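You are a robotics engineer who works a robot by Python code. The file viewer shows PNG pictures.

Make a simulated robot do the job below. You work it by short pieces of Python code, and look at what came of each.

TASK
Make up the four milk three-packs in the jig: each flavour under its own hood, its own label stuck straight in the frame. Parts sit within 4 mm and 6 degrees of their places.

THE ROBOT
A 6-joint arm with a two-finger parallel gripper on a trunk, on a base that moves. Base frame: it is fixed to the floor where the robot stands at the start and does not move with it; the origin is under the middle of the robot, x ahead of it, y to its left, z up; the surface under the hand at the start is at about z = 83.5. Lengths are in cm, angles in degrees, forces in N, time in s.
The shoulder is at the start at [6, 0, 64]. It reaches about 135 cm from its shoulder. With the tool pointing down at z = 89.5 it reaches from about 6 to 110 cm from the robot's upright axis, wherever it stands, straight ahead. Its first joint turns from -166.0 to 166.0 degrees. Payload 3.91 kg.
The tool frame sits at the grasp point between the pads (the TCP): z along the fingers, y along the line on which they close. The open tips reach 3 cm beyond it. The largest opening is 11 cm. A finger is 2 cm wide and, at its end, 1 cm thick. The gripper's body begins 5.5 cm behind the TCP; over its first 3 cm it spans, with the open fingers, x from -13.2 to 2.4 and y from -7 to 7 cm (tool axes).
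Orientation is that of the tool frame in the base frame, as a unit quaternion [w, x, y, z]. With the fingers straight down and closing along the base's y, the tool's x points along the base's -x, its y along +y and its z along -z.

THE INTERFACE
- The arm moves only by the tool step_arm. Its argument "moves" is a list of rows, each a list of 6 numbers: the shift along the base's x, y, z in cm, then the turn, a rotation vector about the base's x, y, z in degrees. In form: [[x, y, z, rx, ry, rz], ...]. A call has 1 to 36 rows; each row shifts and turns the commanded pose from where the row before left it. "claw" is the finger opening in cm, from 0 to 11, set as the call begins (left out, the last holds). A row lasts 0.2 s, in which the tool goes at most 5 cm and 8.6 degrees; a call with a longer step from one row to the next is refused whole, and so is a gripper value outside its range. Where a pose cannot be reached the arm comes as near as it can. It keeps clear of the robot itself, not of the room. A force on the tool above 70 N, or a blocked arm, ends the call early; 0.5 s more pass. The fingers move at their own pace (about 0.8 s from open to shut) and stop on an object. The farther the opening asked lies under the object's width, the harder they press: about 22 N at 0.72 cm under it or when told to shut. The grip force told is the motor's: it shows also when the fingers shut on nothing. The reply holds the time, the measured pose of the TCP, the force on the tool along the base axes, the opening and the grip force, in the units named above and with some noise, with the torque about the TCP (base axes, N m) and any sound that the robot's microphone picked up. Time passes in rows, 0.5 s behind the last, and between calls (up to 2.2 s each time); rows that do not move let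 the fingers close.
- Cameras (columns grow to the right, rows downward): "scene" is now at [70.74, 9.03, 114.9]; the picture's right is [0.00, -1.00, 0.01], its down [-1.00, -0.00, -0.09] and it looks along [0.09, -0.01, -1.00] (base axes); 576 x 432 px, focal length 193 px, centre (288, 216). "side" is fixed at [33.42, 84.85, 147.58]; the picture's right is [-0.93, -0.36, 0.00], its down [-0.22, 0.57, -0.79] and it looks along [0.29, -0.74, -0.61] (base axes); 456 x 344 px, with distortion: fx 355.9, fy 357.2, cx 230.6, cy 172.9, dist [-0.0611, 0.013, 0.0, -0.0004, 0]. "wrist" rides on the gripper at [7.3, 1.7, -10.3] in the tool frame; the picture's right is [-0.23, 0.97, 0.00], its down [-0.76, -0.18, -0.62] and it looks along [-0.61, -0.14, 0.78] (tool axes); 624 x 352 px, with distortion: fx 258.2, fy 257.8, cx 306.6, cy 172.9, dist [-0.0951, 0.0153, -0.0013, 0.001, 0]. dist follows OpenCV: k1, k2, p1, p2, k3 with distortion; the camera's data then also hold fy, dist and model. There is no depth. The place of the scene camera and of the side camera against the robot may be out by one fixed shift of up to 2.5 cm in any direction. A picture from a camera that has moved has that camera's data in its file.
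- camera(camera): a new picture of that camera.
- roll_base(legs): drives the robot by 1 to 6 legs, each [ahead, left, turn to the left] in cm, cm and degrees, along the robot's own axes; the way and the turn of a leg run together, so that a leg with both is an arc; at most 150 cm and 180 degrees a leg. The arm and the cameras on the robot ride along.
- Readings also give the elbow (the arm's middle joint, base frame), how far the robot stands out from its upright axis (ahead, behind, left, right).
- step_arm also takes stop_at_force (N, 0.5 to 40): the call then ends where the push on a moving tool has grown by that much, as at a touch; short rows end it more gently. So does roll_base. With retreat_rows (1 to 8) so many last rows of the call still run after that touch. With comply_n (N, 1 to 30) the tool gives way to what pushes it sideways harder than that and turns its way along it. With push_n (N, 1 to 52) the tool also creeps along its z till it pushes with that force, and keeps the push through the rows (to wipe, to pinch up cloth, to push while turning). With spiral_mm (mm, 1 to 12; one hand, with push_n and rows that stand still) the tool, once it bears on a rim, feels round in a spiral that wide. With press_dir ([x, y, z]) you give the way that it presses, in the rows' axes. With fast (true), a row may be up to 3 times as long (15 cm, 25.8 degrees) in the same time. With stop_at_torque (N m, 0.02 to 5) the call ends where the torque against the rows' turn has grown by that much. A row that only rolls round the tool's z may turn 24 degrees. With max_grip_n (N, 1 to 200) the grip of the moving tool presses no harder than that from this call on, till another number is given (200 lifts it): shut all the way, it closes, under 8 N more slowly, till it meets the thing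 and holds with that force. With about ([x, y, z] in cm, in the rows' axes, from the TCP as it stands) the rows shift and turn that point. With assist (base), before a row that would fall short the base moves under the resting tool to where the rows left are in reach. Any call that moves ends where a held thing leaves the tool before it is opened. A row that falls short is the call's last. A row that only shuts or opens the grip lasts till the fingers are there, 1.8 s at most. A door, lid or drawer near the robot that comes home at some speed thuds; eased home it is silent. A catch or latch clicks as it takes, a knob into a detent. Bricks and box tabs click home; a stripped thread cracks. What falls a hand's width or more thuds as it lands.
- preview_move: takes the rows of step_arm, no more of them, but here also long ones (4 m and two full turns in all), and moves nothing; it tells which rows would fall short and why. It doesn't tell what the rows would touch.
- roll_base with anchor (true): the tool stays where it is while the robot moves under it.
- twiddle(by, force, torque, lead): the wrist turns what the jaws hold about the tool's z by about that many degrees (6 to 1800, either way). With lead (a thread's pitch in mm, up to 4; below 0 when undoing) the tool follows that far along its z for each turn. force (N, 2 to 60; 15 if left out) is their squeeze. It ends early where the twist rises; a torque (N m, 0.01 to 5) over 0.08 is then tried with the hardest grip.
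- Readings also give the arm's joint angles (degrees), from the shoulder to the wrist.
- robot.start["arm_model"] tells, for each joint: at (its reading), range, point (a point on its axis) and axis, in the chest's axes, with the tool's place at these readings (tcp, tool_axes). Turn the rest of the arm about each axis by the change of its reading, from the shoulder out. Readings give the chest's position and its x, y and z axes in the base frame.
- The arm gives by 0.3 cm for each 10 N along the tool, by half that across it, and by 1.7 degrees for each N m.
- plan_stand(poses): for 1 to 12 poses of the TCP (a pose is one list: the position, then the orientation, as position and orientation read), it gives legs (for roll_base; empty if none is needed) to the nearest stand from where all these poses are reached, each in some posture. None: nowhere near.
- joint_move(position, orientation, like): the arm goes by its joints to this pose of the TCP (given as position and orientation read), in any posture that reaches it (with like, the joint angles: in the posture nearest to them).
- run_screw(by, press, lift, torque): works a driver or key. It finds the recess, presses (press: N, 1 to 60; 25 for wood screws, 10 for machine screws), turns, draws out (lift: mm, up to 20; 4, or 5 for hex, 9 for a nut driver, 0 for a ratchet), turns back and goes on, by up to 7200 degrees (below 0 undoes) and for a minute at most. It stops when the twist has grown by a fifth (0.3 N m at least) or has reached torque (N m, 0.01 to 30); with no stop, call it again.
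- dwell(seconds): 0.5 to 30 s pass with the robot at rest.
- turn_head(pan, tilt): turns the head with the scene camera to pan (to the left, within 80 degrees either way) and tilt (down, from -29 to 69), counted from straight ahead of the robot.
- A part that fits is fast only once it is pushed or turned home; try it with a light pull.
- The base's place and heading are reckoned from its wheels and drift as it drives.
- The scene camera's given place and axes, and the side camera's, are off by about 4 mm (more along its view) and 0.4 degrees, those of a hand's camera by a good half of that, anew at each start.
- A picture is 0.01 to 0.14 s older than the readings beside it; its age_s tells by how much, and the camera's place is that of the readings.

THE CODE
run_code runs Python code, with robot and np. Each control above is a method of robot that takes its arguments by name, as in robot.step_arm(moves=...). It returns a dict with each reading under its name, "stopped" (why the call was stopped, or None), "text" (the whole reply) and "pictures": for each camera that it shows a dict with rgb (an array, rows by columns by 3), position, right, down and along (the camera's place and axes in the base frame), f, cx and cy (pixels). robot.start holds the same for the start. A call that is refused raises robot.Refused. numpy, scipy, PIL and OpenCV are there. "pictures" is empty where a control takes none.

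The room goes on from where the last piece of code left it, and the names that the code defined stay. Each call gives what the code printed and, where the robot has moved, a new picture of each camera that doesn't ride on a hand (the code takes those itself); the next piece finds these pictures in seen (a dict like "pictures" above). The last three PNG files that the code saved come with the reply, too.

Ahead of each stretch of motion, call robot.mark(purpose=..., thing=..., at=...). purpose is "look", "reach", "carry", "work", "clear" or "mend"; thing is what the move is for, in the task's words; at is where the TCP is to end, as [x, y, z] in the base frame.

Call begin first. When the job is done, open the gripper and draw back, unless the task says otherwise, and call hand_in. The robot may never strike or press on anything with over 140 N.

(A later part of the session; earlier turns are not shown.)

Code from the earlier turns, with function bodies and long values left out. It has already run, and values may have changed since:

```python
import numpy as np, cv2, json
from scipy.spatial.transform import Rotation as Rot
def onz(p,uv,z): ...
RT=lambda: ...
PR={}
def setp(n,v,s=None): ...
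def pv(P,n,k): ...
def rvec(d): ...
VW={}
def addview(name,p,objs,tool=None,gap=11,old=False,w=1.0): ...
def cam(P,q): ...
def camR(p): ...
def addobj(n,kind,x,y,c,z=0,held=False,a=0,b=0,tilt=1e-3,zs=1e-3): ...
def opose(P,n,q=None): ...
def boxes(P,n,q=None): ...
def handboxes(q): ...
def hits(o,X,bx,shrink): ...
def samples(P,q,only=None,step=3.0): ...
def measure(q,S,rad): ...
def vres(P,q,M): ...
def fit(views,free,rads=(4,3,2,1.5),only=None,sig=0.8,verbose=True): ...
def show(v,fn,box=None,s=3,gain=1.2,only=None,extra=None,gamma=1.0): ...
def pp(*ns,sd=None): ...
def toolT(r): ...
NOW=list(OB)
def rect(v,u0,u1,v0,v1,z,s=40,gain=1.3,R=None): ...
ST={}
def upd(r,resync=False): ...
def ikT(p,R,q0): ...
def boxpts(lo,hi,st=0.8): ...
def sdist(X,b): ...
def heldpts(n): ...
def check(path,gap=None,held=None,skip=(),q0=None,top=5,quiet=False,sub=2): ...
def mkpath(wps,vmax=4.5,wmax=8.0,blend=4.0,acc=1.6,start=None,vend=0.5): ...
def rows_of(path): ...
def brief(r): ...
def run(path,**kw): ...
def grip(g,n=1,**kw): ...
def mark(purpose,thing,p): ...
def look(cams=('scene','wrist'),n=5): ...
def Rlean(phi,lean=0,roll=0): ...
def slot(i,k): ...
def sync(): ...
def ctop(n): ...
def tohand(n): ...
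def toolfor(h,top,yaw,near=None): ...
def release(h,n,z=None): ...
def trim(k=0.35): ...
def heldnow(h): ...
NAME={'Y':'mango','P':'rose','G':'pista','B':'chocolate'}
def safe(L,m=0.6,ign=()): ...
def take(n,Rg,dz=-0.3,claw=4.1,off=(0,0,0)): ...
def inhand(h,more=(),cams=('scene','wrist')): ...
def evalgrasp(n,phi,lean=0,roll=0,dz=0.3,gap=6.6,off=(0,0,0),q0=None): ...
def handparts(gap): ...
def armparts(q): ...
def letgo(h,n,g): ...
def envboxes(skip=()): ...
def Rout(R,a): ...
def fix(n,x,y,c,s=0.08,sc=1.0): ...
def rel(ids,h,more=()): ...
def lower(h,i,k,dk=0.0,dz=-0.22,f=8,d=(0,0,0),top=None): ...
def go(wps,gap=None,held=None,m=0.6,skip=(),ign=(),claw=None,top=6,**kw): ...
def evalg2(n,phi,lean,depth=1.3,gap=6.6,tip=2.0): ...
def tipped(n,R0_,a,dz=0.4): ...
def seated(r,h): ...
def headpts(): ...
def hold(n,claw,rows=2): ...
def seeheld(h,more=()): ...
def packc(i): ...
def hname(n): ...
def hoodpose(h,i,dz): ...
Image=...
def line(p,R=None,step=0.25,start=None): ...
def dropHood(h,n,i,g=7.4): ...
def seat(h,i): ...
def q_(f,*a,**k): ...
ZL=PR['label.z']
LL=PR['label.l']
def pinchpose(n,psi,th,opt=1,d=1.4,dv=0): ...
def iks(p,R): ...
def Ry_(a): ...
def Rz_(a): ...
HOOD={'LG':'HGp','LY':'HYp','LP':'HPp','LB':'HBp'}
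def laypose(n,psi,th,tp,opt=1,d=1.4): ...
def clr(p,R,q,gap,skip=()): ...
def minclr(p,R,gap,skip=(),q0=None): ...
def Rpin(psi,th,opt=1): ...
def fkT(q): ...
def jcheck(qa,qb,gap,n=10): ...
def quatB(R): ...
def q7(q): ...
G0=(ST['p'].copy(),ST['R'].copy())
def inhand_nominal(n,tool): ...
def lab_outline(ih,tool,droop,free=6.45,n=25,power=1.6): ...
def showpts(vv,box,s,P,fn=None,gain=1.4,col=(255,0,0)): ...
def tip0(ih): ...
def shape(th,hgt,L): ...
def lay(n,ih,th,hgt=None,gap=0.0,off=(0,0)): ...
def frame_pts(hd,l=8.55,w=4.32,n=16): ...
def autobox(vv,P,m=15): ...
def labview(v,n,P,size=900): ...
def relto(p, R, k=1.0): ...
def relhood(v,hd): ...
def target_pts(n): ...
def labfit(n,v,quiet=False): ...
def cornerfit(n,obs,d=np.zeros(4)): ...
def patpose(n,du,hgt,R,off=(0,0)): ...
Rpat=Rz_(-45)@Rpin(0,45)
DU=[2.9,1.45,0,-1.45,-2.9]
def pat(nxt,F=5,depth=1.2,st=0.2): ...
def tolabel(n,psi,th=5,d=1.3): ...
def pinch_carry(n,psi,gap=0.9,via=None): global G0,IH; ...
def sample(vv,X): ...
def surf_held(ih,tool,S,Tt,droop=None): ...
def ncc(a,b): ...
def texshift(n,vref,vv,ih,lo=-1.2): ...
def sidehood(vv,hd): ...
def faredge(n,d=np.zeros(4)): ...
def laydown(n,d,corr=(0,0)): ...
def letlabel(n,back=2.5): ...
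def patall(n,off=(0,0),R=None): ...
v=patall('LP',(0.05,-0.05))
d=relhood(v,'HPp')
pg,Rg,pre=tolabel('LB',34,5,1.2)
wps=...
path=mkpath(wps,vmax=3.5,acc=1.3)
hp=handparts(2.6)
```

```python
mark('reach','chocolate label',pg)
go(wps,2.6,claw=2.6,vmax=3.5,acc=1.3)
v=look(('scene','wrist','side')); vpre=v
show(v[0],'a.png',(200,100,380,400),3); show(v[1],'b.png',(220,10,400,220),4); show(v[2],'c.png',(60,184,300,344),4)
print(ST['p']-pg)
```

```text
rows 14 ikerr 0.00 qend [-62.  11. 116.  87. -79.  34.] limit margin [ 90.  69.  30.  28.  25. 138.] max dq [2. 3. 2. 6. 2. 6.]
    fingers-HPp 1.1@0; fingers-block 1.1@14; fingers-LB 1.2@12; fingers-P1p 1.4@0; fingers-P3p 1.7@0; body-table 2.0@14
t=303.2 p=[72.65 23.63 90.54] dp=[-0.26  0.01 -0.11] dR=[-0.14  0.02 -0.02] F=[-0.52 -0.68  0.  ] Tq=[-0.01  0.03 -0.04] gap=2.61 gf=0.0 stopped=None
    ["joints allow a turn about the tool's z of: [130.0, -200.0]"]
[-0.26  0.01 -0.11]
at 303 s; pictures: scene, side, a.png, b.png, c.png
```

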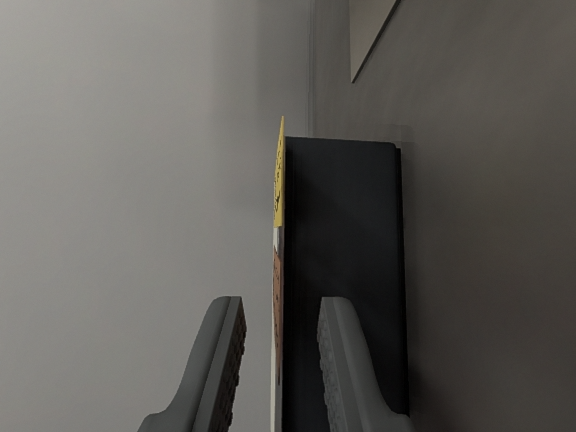

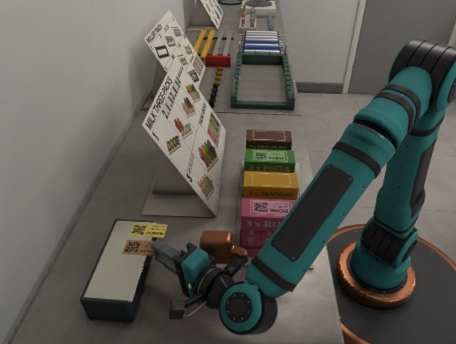

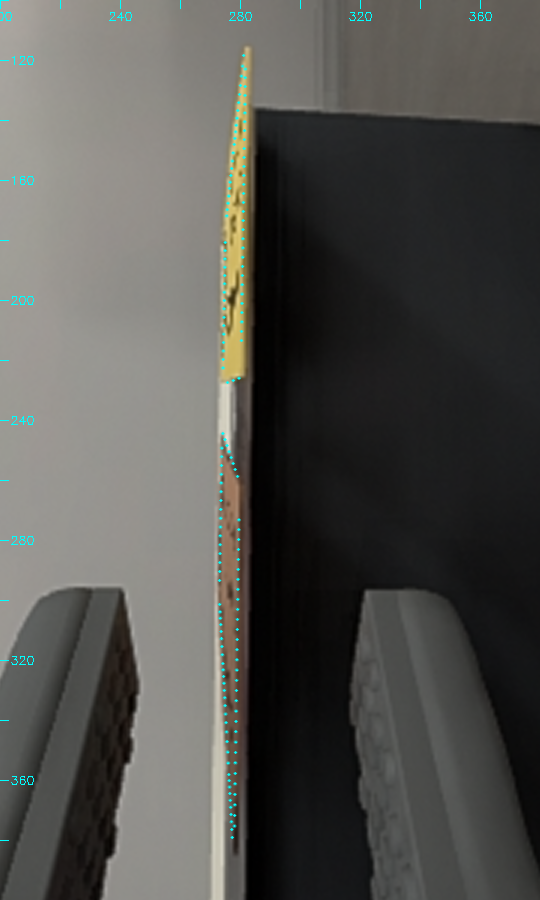

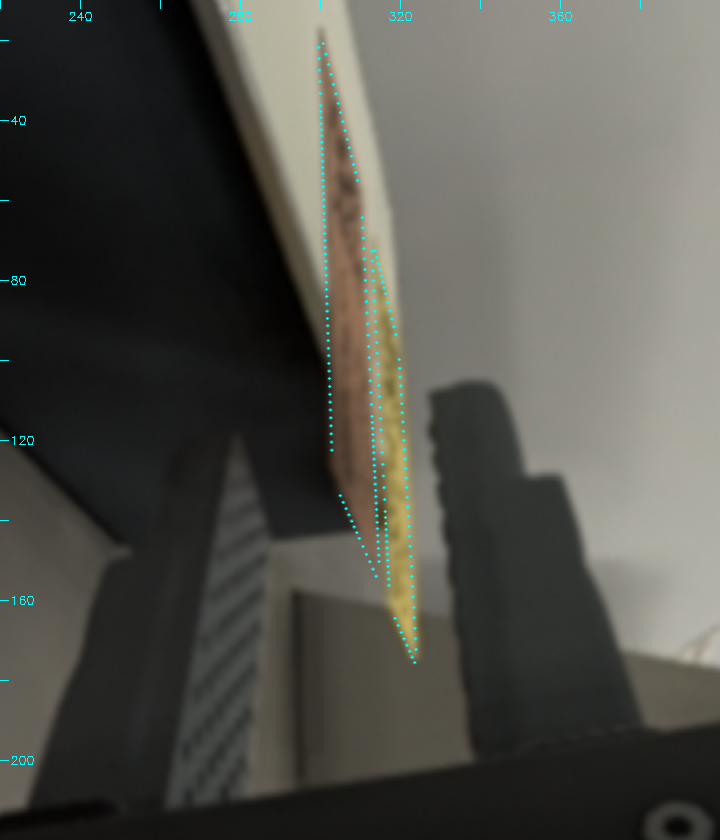

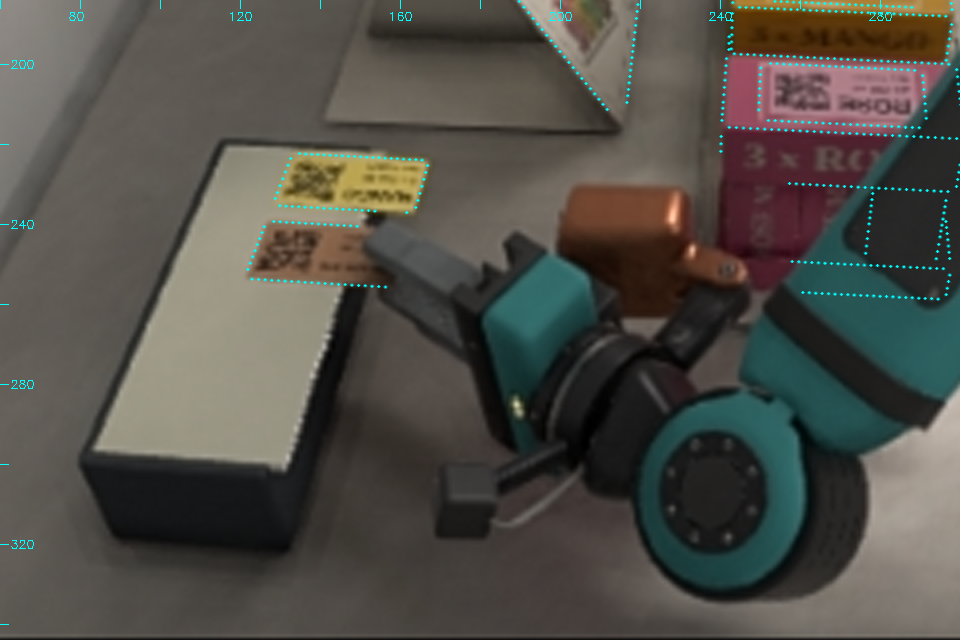

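```python
r=run(line(ST['cp']+[0.25,-0.03,0.15],ST['cR'],0.4)); print(ST['p']-pg)
IH=inhand_nominal('LB',(ST['p'],ST['R'])); DROOP=0.55
far=np.array([PR['LB.x']+LL/2,PR['LB.y'],ZL])
R1=Ry_(6)@ST['cR']; p1=far+Ry_(6)@(ST['cp']-far)+[0,0,0.5]
path=line(p1,R1,0.35); path+=line(p1+[-0.3,0,2.0],Ry_(3)@R1,0.7,start=path[-1])[1:]
phv,Rhv=lay('LB',IH,17,gap=0.7,off=(-0.1,0)); Rm=Rpin(34,22)
via=[((66,22,104),3.0),((52,10,104.5),8.0)]
wps=[(path[-1][0]+[-2,0,5],Rm,3.0)]+[(np.array(x,float),Rm,b) for x,b in via]+[(np.r_[phv[:2]+[0.5,2],103.6],Rm,2.0),(phv,Rhv,0)]
path+=mkpath(wps,vmax=4.0,start=path[-1])[1:]
L,Q,e=check(path,0.05,top=10,skip=('LB',))
print(robot.preview_move(moves=rows_of(path))['text'])
path2=[(phv,Rhv),lay('LB',IH,17,gap=-0.2),lay('LB',IH,24,2.05),lay('LB',IH,31,1.92),lay('LB',IH,38,1.8),lay('LB',IH,45,1.7)]
check(path2,0.05,q0=Q[-1],top=4); check(path2[-2:],1.2,q0=Q[-1],top=4)
print(robot.preview_move(moves=rows_of(path+path2[1:]))['text'])
```

```text
t=303.8 p=[73.09 23.7  90.69] dp=[ 0.02  0.1  -0.07] dR=[-0.09  0.01 -0.01] F=[-0.17  0.47  0.2 ] Tq=[ 0.03  0.04 -0.01] gap=2.61 gf=0.0 stopped=None
    ["joints allow a turn about the tool's z of: [130.0, -200.0]"]
[0.18 0.08 0.04]
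rows 24 ikerr 0.00 qend [-41. -39. 142.  98. -57.  -3.] limit margin [ 97.  45.   5.  58.  34. 138.] max dq [7. 4. 4. 5. 6. 7.]
    fingers-block 0.8@0; fingers-HBp 2.0@24; body-table 2.2@0; fingers-LY 2.2@3.5; fingers-B3p 2.4@24; fingers-B1p 2.4@24; head-HPp 2.4@9; wrist-table 2.5@0; body-HGp 2.7@24; head-P2p 3.0@9
every row is in reach
rows 5 ikerr 0.00 qend [-36. -34. 133. 126. -63. -38.] limit margin [123.  45.   4.  38.  52. 134.] max dq [ 1.  2.  2.  8.  3. 10.]
    fingers-HBp 0.6@5; fingers-B1p 1.0@5; fingers-B3p 1.1@5; body-HGp 2.3@1
rows 1 ikerr 0.00 qend [-36. -34. 133. 126. -63. -38.] limit margin [126.  48.  12.  38.  52. 134.] max dq [1. 2. 2. 6. 3. 8.]
    fingers-HBp 0.2@1; fingers-B1p 0.6@1; fingers-B3p 1.0@0; body-HGp 3.6@0
every row is in reach
at 304 s; pictures: scene, side
```

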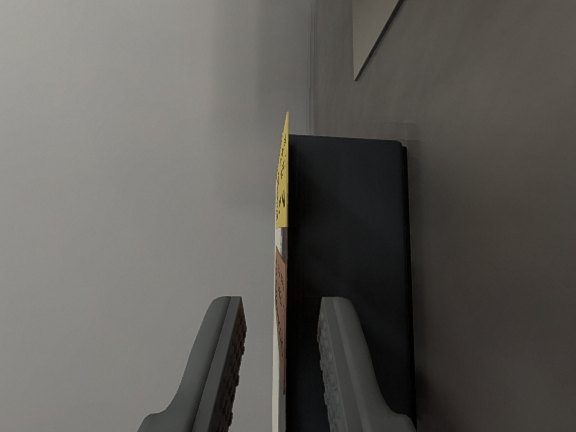

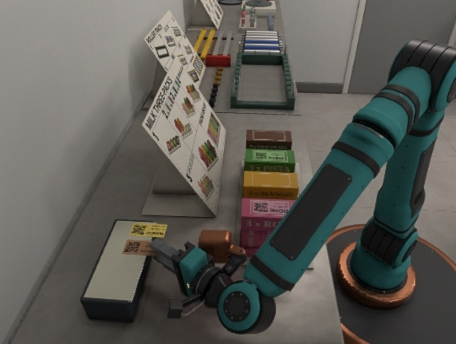

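```python
def pinch_carry(n,psi,gap=0.9,via=None,up=(-0.3,0.5,6)):
    global IH,G0
    Gopen=(ST['p'].copy(),ST['R'].copy())
    r=grip(0,1); assert ST['gap']<0.3
    IH=inhand_nominal(n,Gopen); IH=(IH[0]+[0,-0.04,0],IH[1]); print(IH[0],tip0(IH))
    NOW.remove(n)
    far=np.array([PR[n+'.x']+LL/2,PR[n+'.y'],ZL])
    R1=Ry_(6)@ST['cR']; p1=far+Ry_(6)@(ST['cp']-far)+[0,0,0.5]
    path=line(p1,R1,0.35); path+=line(p1+[0,0,2.0],Ry_(3)@R1,0.7,start=path[-1])[1:]
    phv,Rhv=lay(n,IH,17,gap=gap,off=(-0.1,0)); Rm=Rpin(psi,22)
    wps=[(path[-1][0]+up,Rm,3.0)]+[(np.array(x,float),Rm,b) for x,b in via]+[(np.r_[phv[:2]+[0.5,2],103.8],Rm,2.0),(phv,Rhv,0)]
    path+=mkpath(wps,vmax=4.0,start=path[-1])[1:]
    L,Q,e=check(path,0.05,top=8); safe(L,0.6,('fingers-block',)); assert e<0.05
    pvw=robot.preview_move(moves=rows_of(path))['text']; assert 'every row' in pvw,pvw
    mark('carry',NAME[n[1]]+' label',lay(n,IH,45,1.7)[0])
    r=run(path); assert not r['stopped']; trim()
    v=look(('scene','wrist','side'))
    P,C=lab_outline(IH,VW[v[0]]['tool'],DROOP,free=tip0(IH)[1]); print(np.round(C,2), ctop(HOOD[n]))
    labview(v,n,P); return v
DROOP=0.53
v=pinch_carry('LB',34,gap=0.7,via=[((67,22,104),3.0),((52,10,104.5),8.0)])
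d=relhood(v,'HBp')
for ref in ('sc50','sc47','si47'): texshift('LB',ref,v[2],IH)
faredge('LB',d)
```

```text
t=304.4 p=[73.05 23.55 90.91] dp=[-0.01 -0.04  0.15] dR=[-0.09 -0.24 -0.13] F=[0.1  1.01 5.7 ] Tq=[ 0.01 -0.19 -0.06] gap=0.05 gf=21.7 stopped=None
    ['mean force: [-0.01, 0.16, 2.06]', "joints allow a turn about the tool's z of: [130.0, -200.0]"]
[ 1.32 -0.04  5.1 ] (array([-0.09, -0.04,  3.  ]), np.float64(6.395130259631847))
rows 25 ikerr 0.00 qend [-41. -39. 142.  98. -57.  -3.] limit margin [ 97.  45.   5.  58.  34. 138.] max dq [6. 4. 4. 4. 6. 7.]
    fingers-block 0.8@0; fingers-HBp 2.0@25; body-table 2.2@0; fingers-LY 2.2@3.5; fingers-B3p 2.4@25; fingers-B1p 2.4@25; wrist-table 2.5@0; body-HGp 2.7@25
t=310.6 p=[ 47.19 -12.11 100.24] dp=[-0.11 -0.08 -0.15] dR=[ 0.17 -0.02 -0.32] F=[-0.33  0.62 -0.9 ] Tq=[-0.    0.02 -0.02] gap=0.05 gf=22.1 stopped=None
    ["joints allow a turn about the tool's z of: [170.0, -170.0]"]
[[ 55.44 -11.96  97.12]
 [ 55.42 -15.84  97.11]
 [ 48.23 -11.93  99.88]
 [ 48.21 -15.81  99.87]] [ 51.78 -13.79  96.51]
fit {'sc63': (175, 0.5), 'wr63': (143, 0.66)}
hood seen off by [-0.04 -0.05  0.06 -0.06]
LB sc50 si63 print shifted by (along,left) [ 0.   -0.01] ncc 0.8
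LB sc47 si63 print shifted by (along,left) [ 0.02 -0.03] ncc 0.81
LB si47 si63 print shifted by (along,left) [0.17 0.01] ncc 0.87
far edge off [-0.18 -0.07  0.56] yaw -0.25 tilt 0.01
at 311 s; pictures: scene, side, a.png, b.png, c.png
```

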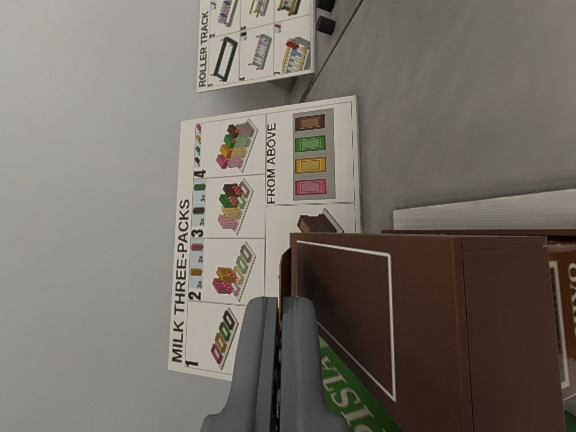

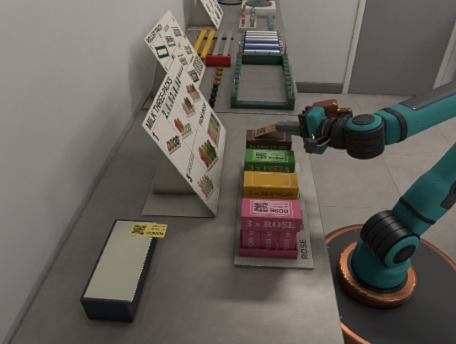

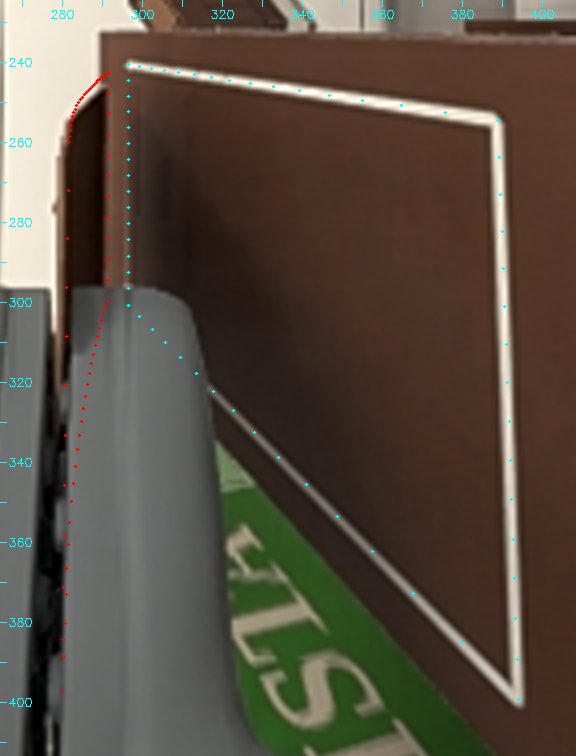

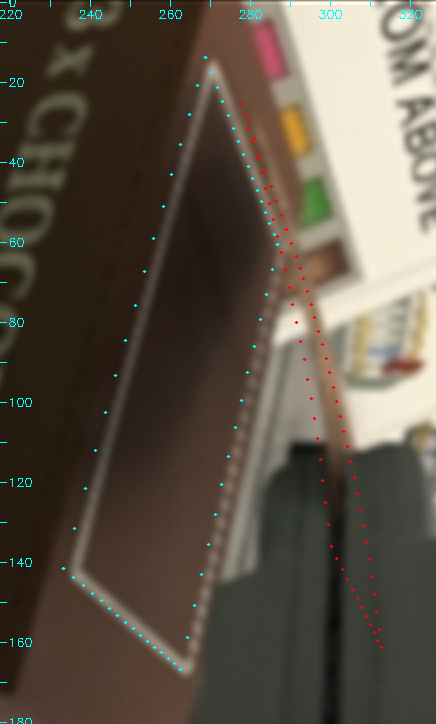

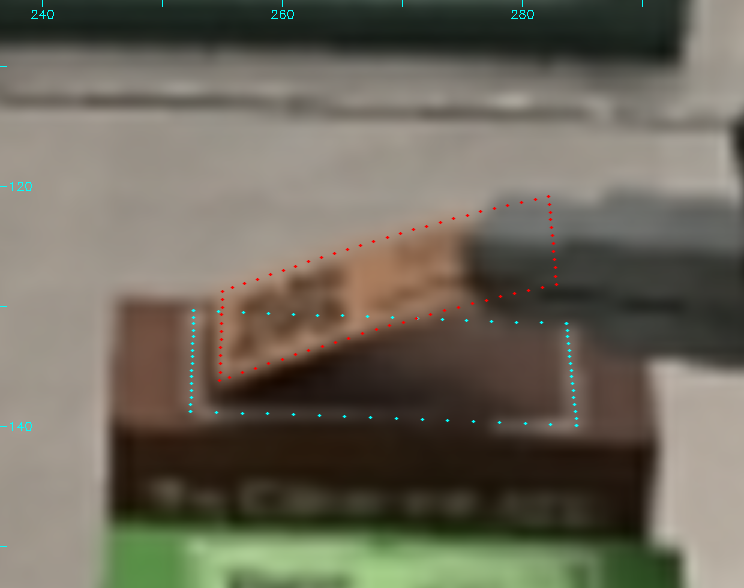

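```python
IH=(IH[0]+0.05*IH[1][:,0]+0.08*IH[1][:,1],IH[1]); e=faredge('LB',d)
def laydown(n,d,corr=(0,0),down=0.62,hfin=1.7):
    e=ST['cp']-ST['p']
    path=line(ST['cp']+[corr[0],corr[1],-down],ST['cR'],0.31); path.append(path[-1])
    dR=ST['cR']@ST['R'].T; w=Rot.from_matrix(dR).as_rotvec()
    ths=[21,26,31,36,41,45]; hs=np.linspace(2.1,hfin,6)
    for i,(th,hg) in enumerate(zip(ths,hs)):
        p,R=lay(n,IH,th,hg,off=d[:2]); f=0.7 if i<2 else 0.4
        path.append((p+f*e,Rot.from_rotvec(f*w).as_matrix()@R))
    L,Q,er=check(path,0.05,top=3); safe(L,0.3); assert er<0.05
    r=run(path,stop_at_force=5); assert not r['stopped']
    v=look(('scene','wrist','side'))
    print('pose error',ST['p']-lay(n,IH,45,hfin,off=d[:2])[0])
    labview(v,n,target_pts(n)); return v
v=laydown('LB',d,(0.02,0),down=0.76,hfin=1.9)
d2=relhood(v,'HBp')
```

```text
far edge off [-0.13  0.01  0.54] yaw -0.25 tilt 0.01
rows 10 ikerr 0.00 qend [-36. -34. 133. 126. -63. -39.] limit margin [123.  45.   4.  38.  52. 133.] max dq [1. 1. 2. 6. 2. 7.]
    fingers-HBp 0.9@10; fingers-B1p 1.3@10; fingers-B3p 1.4@10
t=313.6 p=[ 48.13 -11.95 100.44] dp=[0.18 0.18 0.14] dR=[0.36 0.04 0.27] F=[ 0.51 -0.37 -0.3 ] Tq=[-0.01  0.02  0.  ] gap=0.05 gf=21.8 stopped=None
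    ["joints allow a turn about the tool's z of: [210.0, -130.0]"]
pose error [0.21 0.2  0.18]
fit {'sc64': (205, 0.18), 'wr64': (149, 0.22)}
hood seen off by [-0.03 -0.02  0.02  0.21]
at 314 s; pictures: scene, side, a.png, b.png, c.png
```

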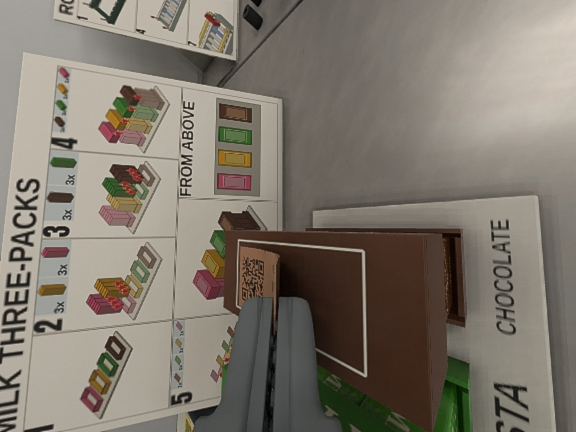

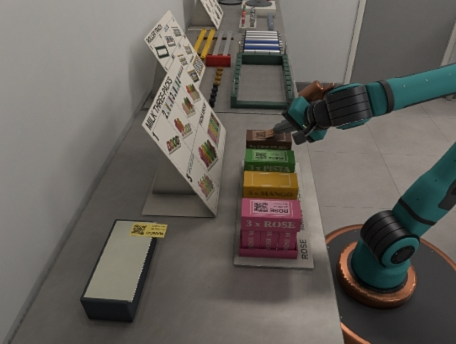

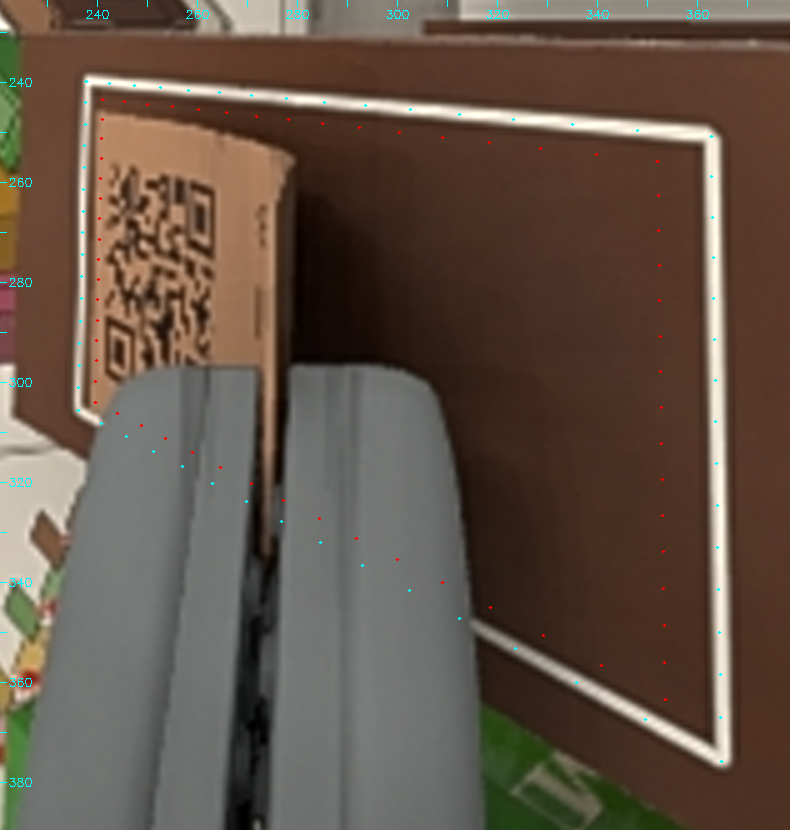

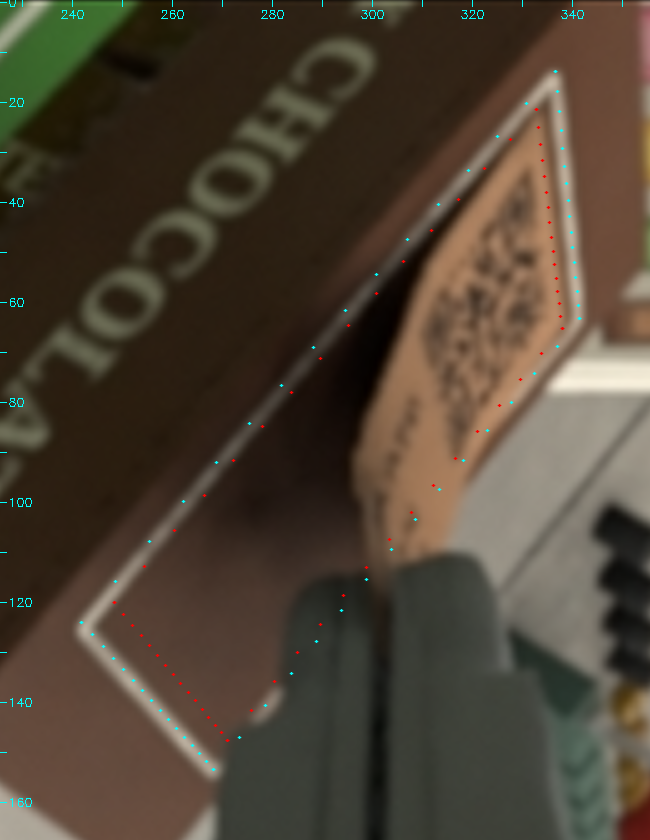

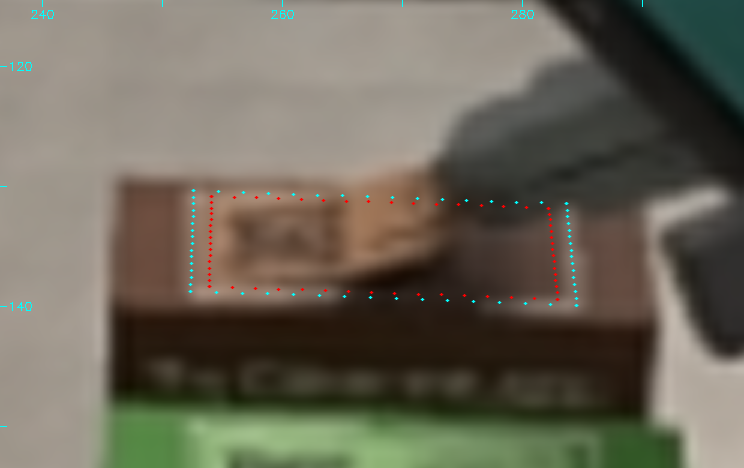

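```python
v=letlabel('LB',back=2.9)
```

```text
t=314.4 p=[ 48.08 -12.13 100.45] dp=[0.12 0.   0.15] dR=[-0.16  0.24  0.1 ] F=[-0.52 -0.68  0.3 ] Tq=[ 0.01 -0.   -0.01] gap=1.26 gf=0.1 stopped=None
    ['mean force: [-0.03, 0.13, -0.12]', "joints allow a turn about the tool's z of: [210.0, -130.0]"]
rows 6 ikerr 0.00 qend [-39. -38. 132. 127. -67. -40.] limit margin [125.  46.  14.  37.  48. 132.] max dq [1. 1. 1. 0. 1. 1.]
    fingers-HBp 0.5@0; fingers-B1p 0.9@0; fingers-B3p 1.2@0
t=316.1 p=[ 44.72 -12.24 101.92] dp=[-0.04 -0.1   0.02] dR=[0.03 0.11 0.22] F=[-0.06 -0.19 -0.1 ] Tq=[-0.02 -0.    0.02] gap=1.26 gf=0.0 stopped=None
    ["joints allow a turn about the tool's z of: [210.0, -130.0]"]
at 316 s; pictures: scene, side, a.png, b.png, c.png
```

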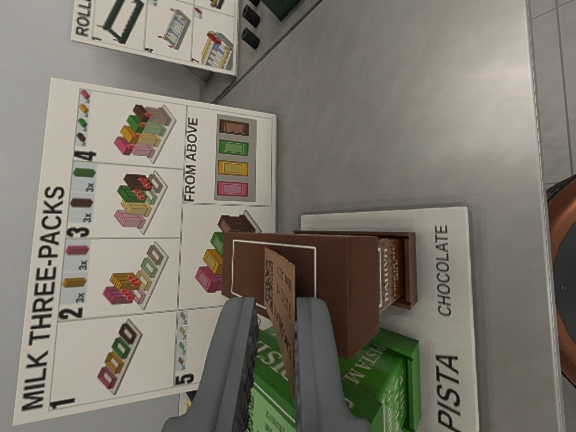

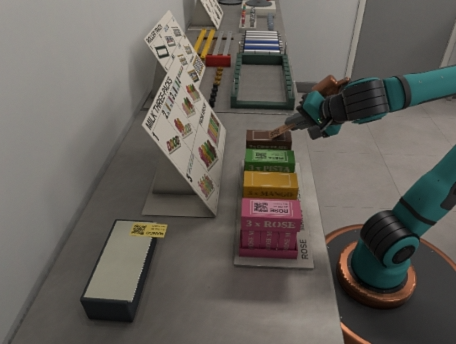

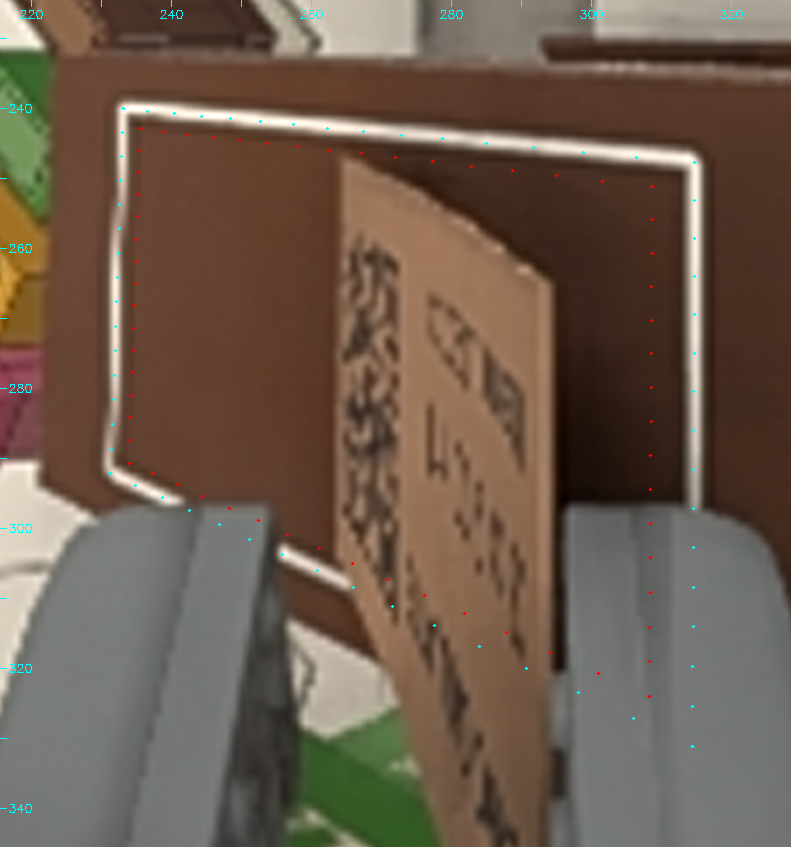

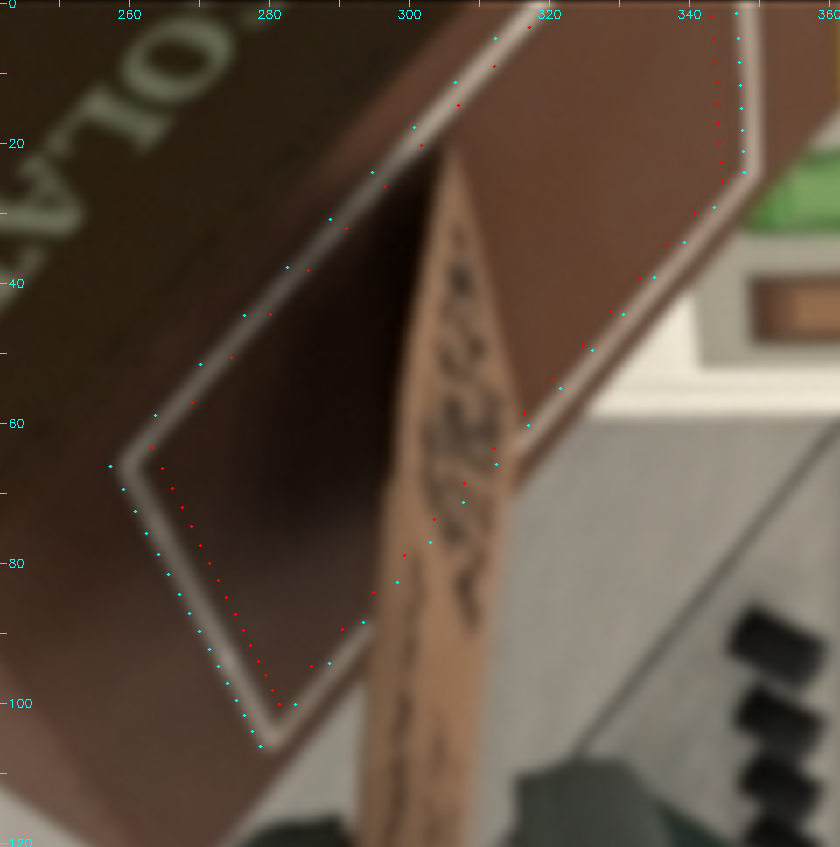

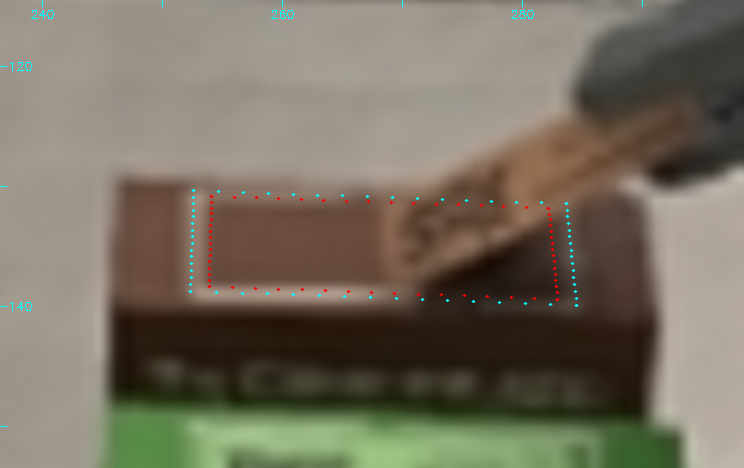

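```python
showpts(v[0],(220,225,350,432),5,None,'a.png',gain=1.6); showpts(v[1],(250,0,350,200),5,None,'b.png',gain=1.8)
cs=cam(PR,VW[v[0]]); cw=cam(PR,VW[v[1]])
print(onz(cs,(264.3,247),96.6),onz(cs,(263.5,303.5),96.6),onz(cw,(306,19.5),96.6),onz(cw,(316.5,62),96.6))
a=showpts('sc54',(220,225,350,432),4,None,gain=1.6); b=showpts('wr54',(250,0,350,207),4,None,gain=1.8); Image.fromarray(np.hstack([a,b])).save('c.png')
print(ST['p']+ST['R']@[0,0,3],ST['p']+ST['R']@[0,-0.63,3])
```

```text
[[ 51.71 -15.68  96.6 ]] [[ 51.66 -11.93  96.6 ]] [[ 51.79 -11.97  96.6 ]] [[ 51.89 -15.89  96.6 ]]
[ 46.48 -13.91 100.16] [ 46.03 -13.91  99.71]
at 316 s; pictures: a.png, b.png, c.png
```

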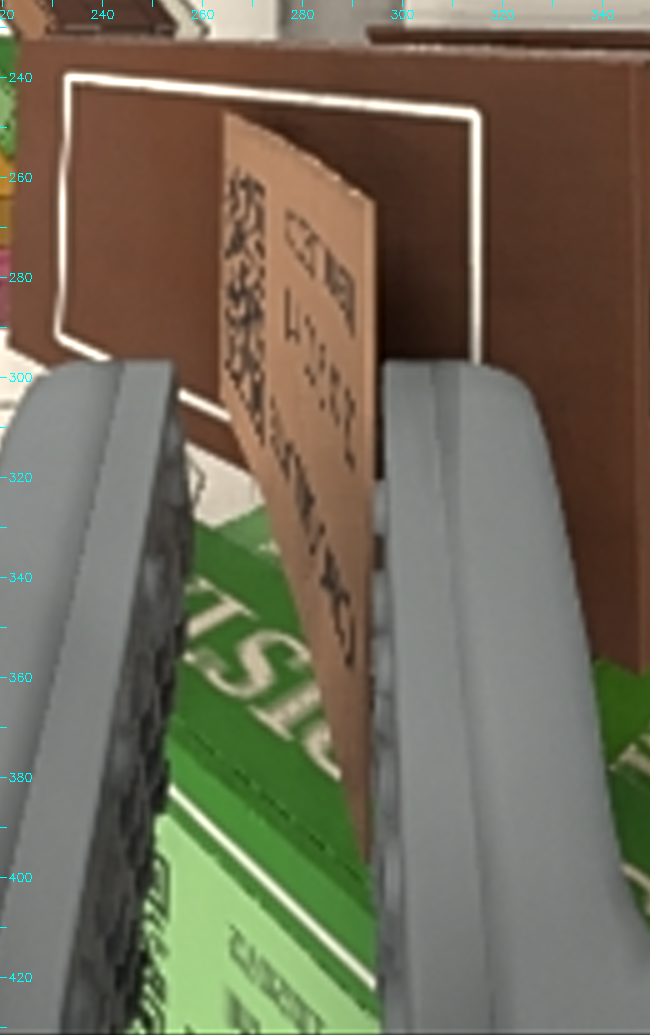

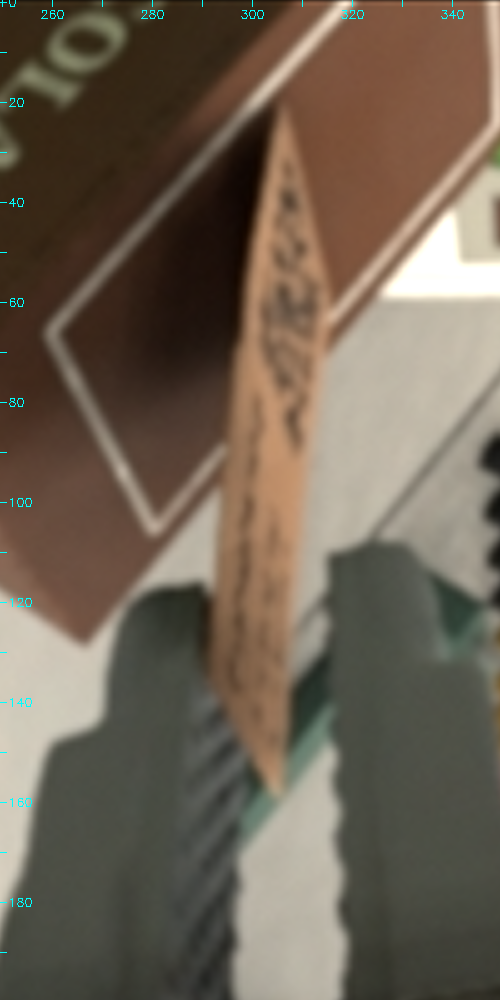

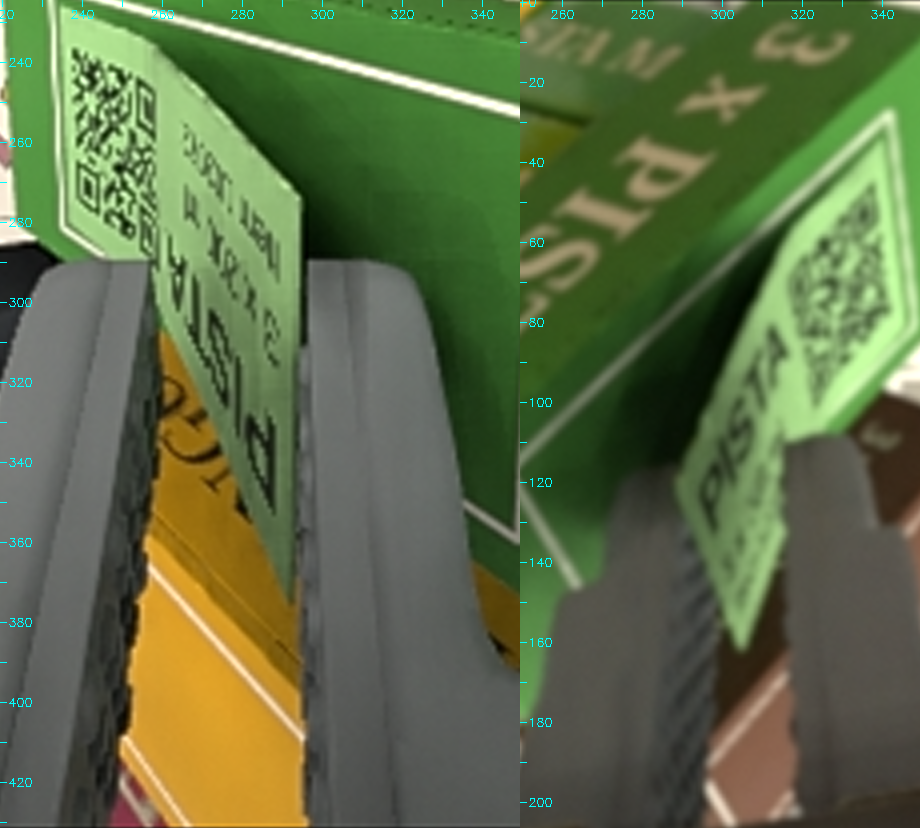

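```python
mark('mend','chocolate label',lay('LB',IH,45,1.6)[0])
r=grip(0,1)
vg=look(('scene','wrist','side'))
T0,Lf=tip0(IH); Tw=ST['cp']+ST['cR']@T0
def tippose(Tw,th): 
    R=Rz_(PR['HBp.c'])@Ry_(th)@IH[1].T; return Tw-R@T0,R
phv,Rhv=lay('LB',IH,19,gap=1.0,off=(-0.1,0))
pa,Ra=tippose(Tw+[0,0,1.3],33)
wps=[(pa,Ra,0.6),(phv,Rhv,0)]
path=mkpath(wps,vmax=1.0,wmax=5.0,acc=0.6)
for p,R in path:
    P,C=lab_outline(IH,(p,R),DROOP,free=Lf); print(np.round(C[:2].mean(0),2),end=' ')
L,Q,e=check(path,0.05,top=4); safe(L,0.6); assert e<0.05
r=run(path,stop_at_force=8); assert not r['stopped']; trim()
v=look(('scene','wrist','side'))
P,C=lab_outline(IH,VW[v[0]]['tool'],DROOP,free=tip0(IH)[1]); labview(v,'LB',P)
d=relhood(v,'HBp')
for ref in ('sc50','sc47','si47'): texshift('LB',ref,v[2],IH)
faredge('LB',d)
```

```text
t=316.6 p=[ 44.72 -12.22 101.97] dp=[-0.02 -0.05  0.07] dR=[0.02 0.07 0.14] F=[ 0.54  1.09 -0.1 ] Tq=[-0.02 -0.    0.  ] gap=0.07 gf=21.1 stopped=None
    ['mean force: [-0.15, -0.17, -0.19]', "joints allow a turn about the tool's z of: [210.0, -130.0]"]
[ 50.6  -13.84  95.24] [ 50.83 -13.84  95.73] [ 51.2  -13.84  96.59] [ 51.66 -13.84  97.35] [ 52.72 -13.83  97.5 ] [ 53.79 -13.81  97.51] [ 54.84 -13.8   97.54] [ 55.54 -13.79  97.57] rows 7 ikerr 0.00 qend [-40. -39. 140. 101. -57.  -7.] limit margin [123.  44.   7.  37.  48. 131.] max dq [1. 1. 1. 5. 2. 6.]
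    fingers-HBp 2.5@0; fingers-B1p 2.9@0; fingers-B3p 2.9@7; body-HGp 2.9@7
t=319.1 p=[ 47.37 -12.19 101.13] dp=[ 0.01 -0.08  0.14] dR=[ 0.28  0.27 -0.04] F=[0.78 0.49 0.3 ] Tq=[ 0.   -0.03 -0.02] gap=0.06 gf=20.8 stopped=None
    ["joints allow a turn about the tool's z of: [180.0, -160.0]"]
fit {'sc67': (216, 0.45), 'wr67': (191, 0.42)}
hood seen off by [-0.03 -0.04  0.04  0.24]
LB sc50 si67 print shifted by (along,left) [-0.01  0.03] ncc 0.8
LB sc47 si67 print shifted by (along,left) [0.   0.02] ncc 0.8
LB si47 si67 print shifted by (along,left) [0.16 0.05] ncc 0.85
far edge off [-0.08 -0.03  1.11] yaw 0.07 tilt 0.02
at 319 s; pictures: scene, side, a.png, b.png, c.png
```

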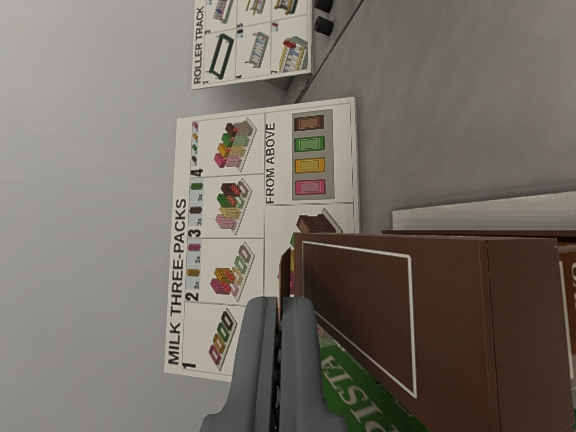

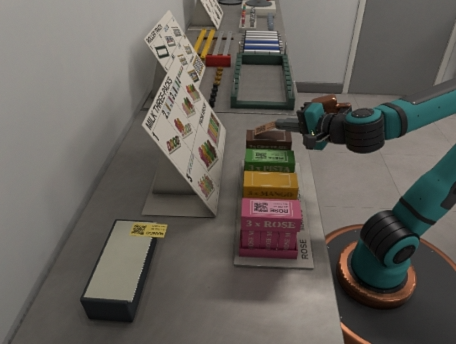

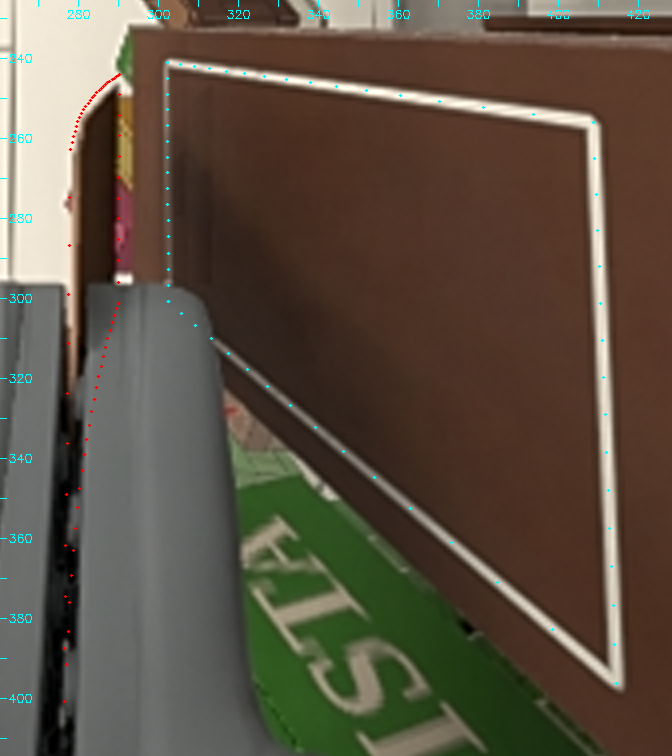

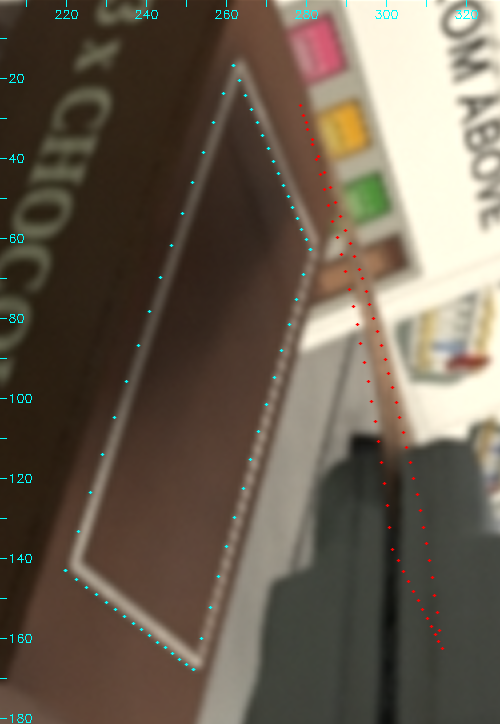

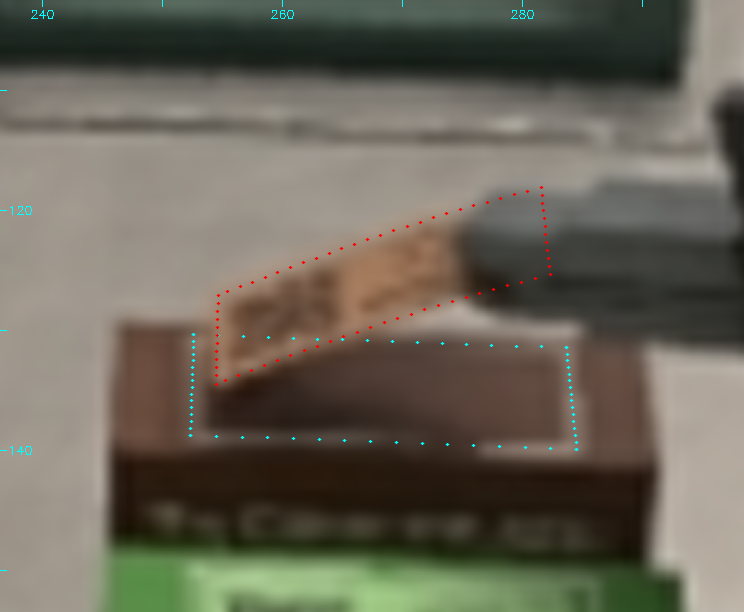

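```python
IH=(IH[0]+0.03*IH[1][:,0]+0.09*IH[1][:,1],IH[1]); faredge('LB',d)
p1,R1=relto(*lay('LB',IH,19,gap=0.35,off=d[:2]+[-0.1,0]),0.7)
r=run(line(p1,R1,0.3)); e=faredge('LB',d)
def laydown(n,d,corr=(0,0),down=0.62,hfin=1.5,thf=55,th0=17):
    e=ST['cp']-ST['p']
    path=line(ST['cp']+[corr[0],corr[1],-down],ST['cR'],0.31); path.append(path[-1])
    dR=ST['cR']@ST['R'].T; w=Rot.from_matrix(dR).as_rotvec()
    ths=np.linspace(th0,thf,9)[1:]; hs=np.linspace(2.1,hfin,8)
    for i,(th,hg) in enumerate(zip(ths,hs)):
        p,R=lay(n,IH,th,hg,off=d[:2]); f=0.7 if i<2 else 0.3
        path.append((p+f*e,Rot.from_rotvec(f*w).as_matrix()@R))
    L,Q,er=check(path,0.05,top=3); safe(L,0.2); assert er<0.05
    pvw=robot.preview_move(moves=rows_of(path))['text']; assert 'every row' in pvw,pvw
    r=run(path,stop_at_force=5); assert not r['stopped']
    v=look(('scene','wrist','side'))
    print('pose error',ST['p']-lay(n,IH,thf,hfin,off=d[:2])[0])
    labview(v,n,target_pts(n)); return v
assert abs(e[0]+0.08)<0.2 and abs(e[1])<0.2
v=laydown('LB',d,(0.7*(-0.08-e[0]),-0.7*e[1]),down=e[2]+0.2,hfin=1.5,th0=19)
d2=relhood(v,'HBp')
```

```text
far edge off [-0.05  0.06  1.1 ] yaw 0.07 tilt 0.02
t=320.1 p=[ 47.42 -12.14 100.42] dp=[0.12 0.06 0.13] dR=[-0.11 -0.15 -0.07] F=[-0.15 -0.16  0.1 ] Tq=[-0.01  0.01 -0.01] gap=0.06 gf=21.0 stopped=None
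    ["joints allow a turn about the tool's z of: [170.0, -160.0]"]
far edge off [0.03 0.07 0.48] yaw -0.15 tilt -0.02
rows 12 ikerr 0.00 qend [-34. -32. 129. 133. -68. -49.] limit margin [124.  45.   5.  31.  47. 123.] max dq [1. 1. 2. 6. 2. 7.]
    fingers-HBp 0.5@12; fingers-B1p 0.9@12; fingers-B3p 1.2@11.5
t=323.1 p=[ 48.48 -12.33 100.26] dp=[ 0.25 -0.07  0.12] dR=[ 0.13 -0.18 -0.09] F=[-0.67  0.21 -0.1 ] Tq=[ 0.    0.   -0.01] gap=0.06 gf=21.0 stopped=None
    ["joints allow a turn about the tool's z of: [220.0, -120.0]"]
pose error [ 0.21 -0.09  0.08]
fit {'sc68': (206, 0.34), 'wr68': (165, 0.35)}
hood seen off by [ 0.02 -0.07 -0.03  0.04]
at 323 s; pictures: scene, side, a.png, b.png, c.png
```

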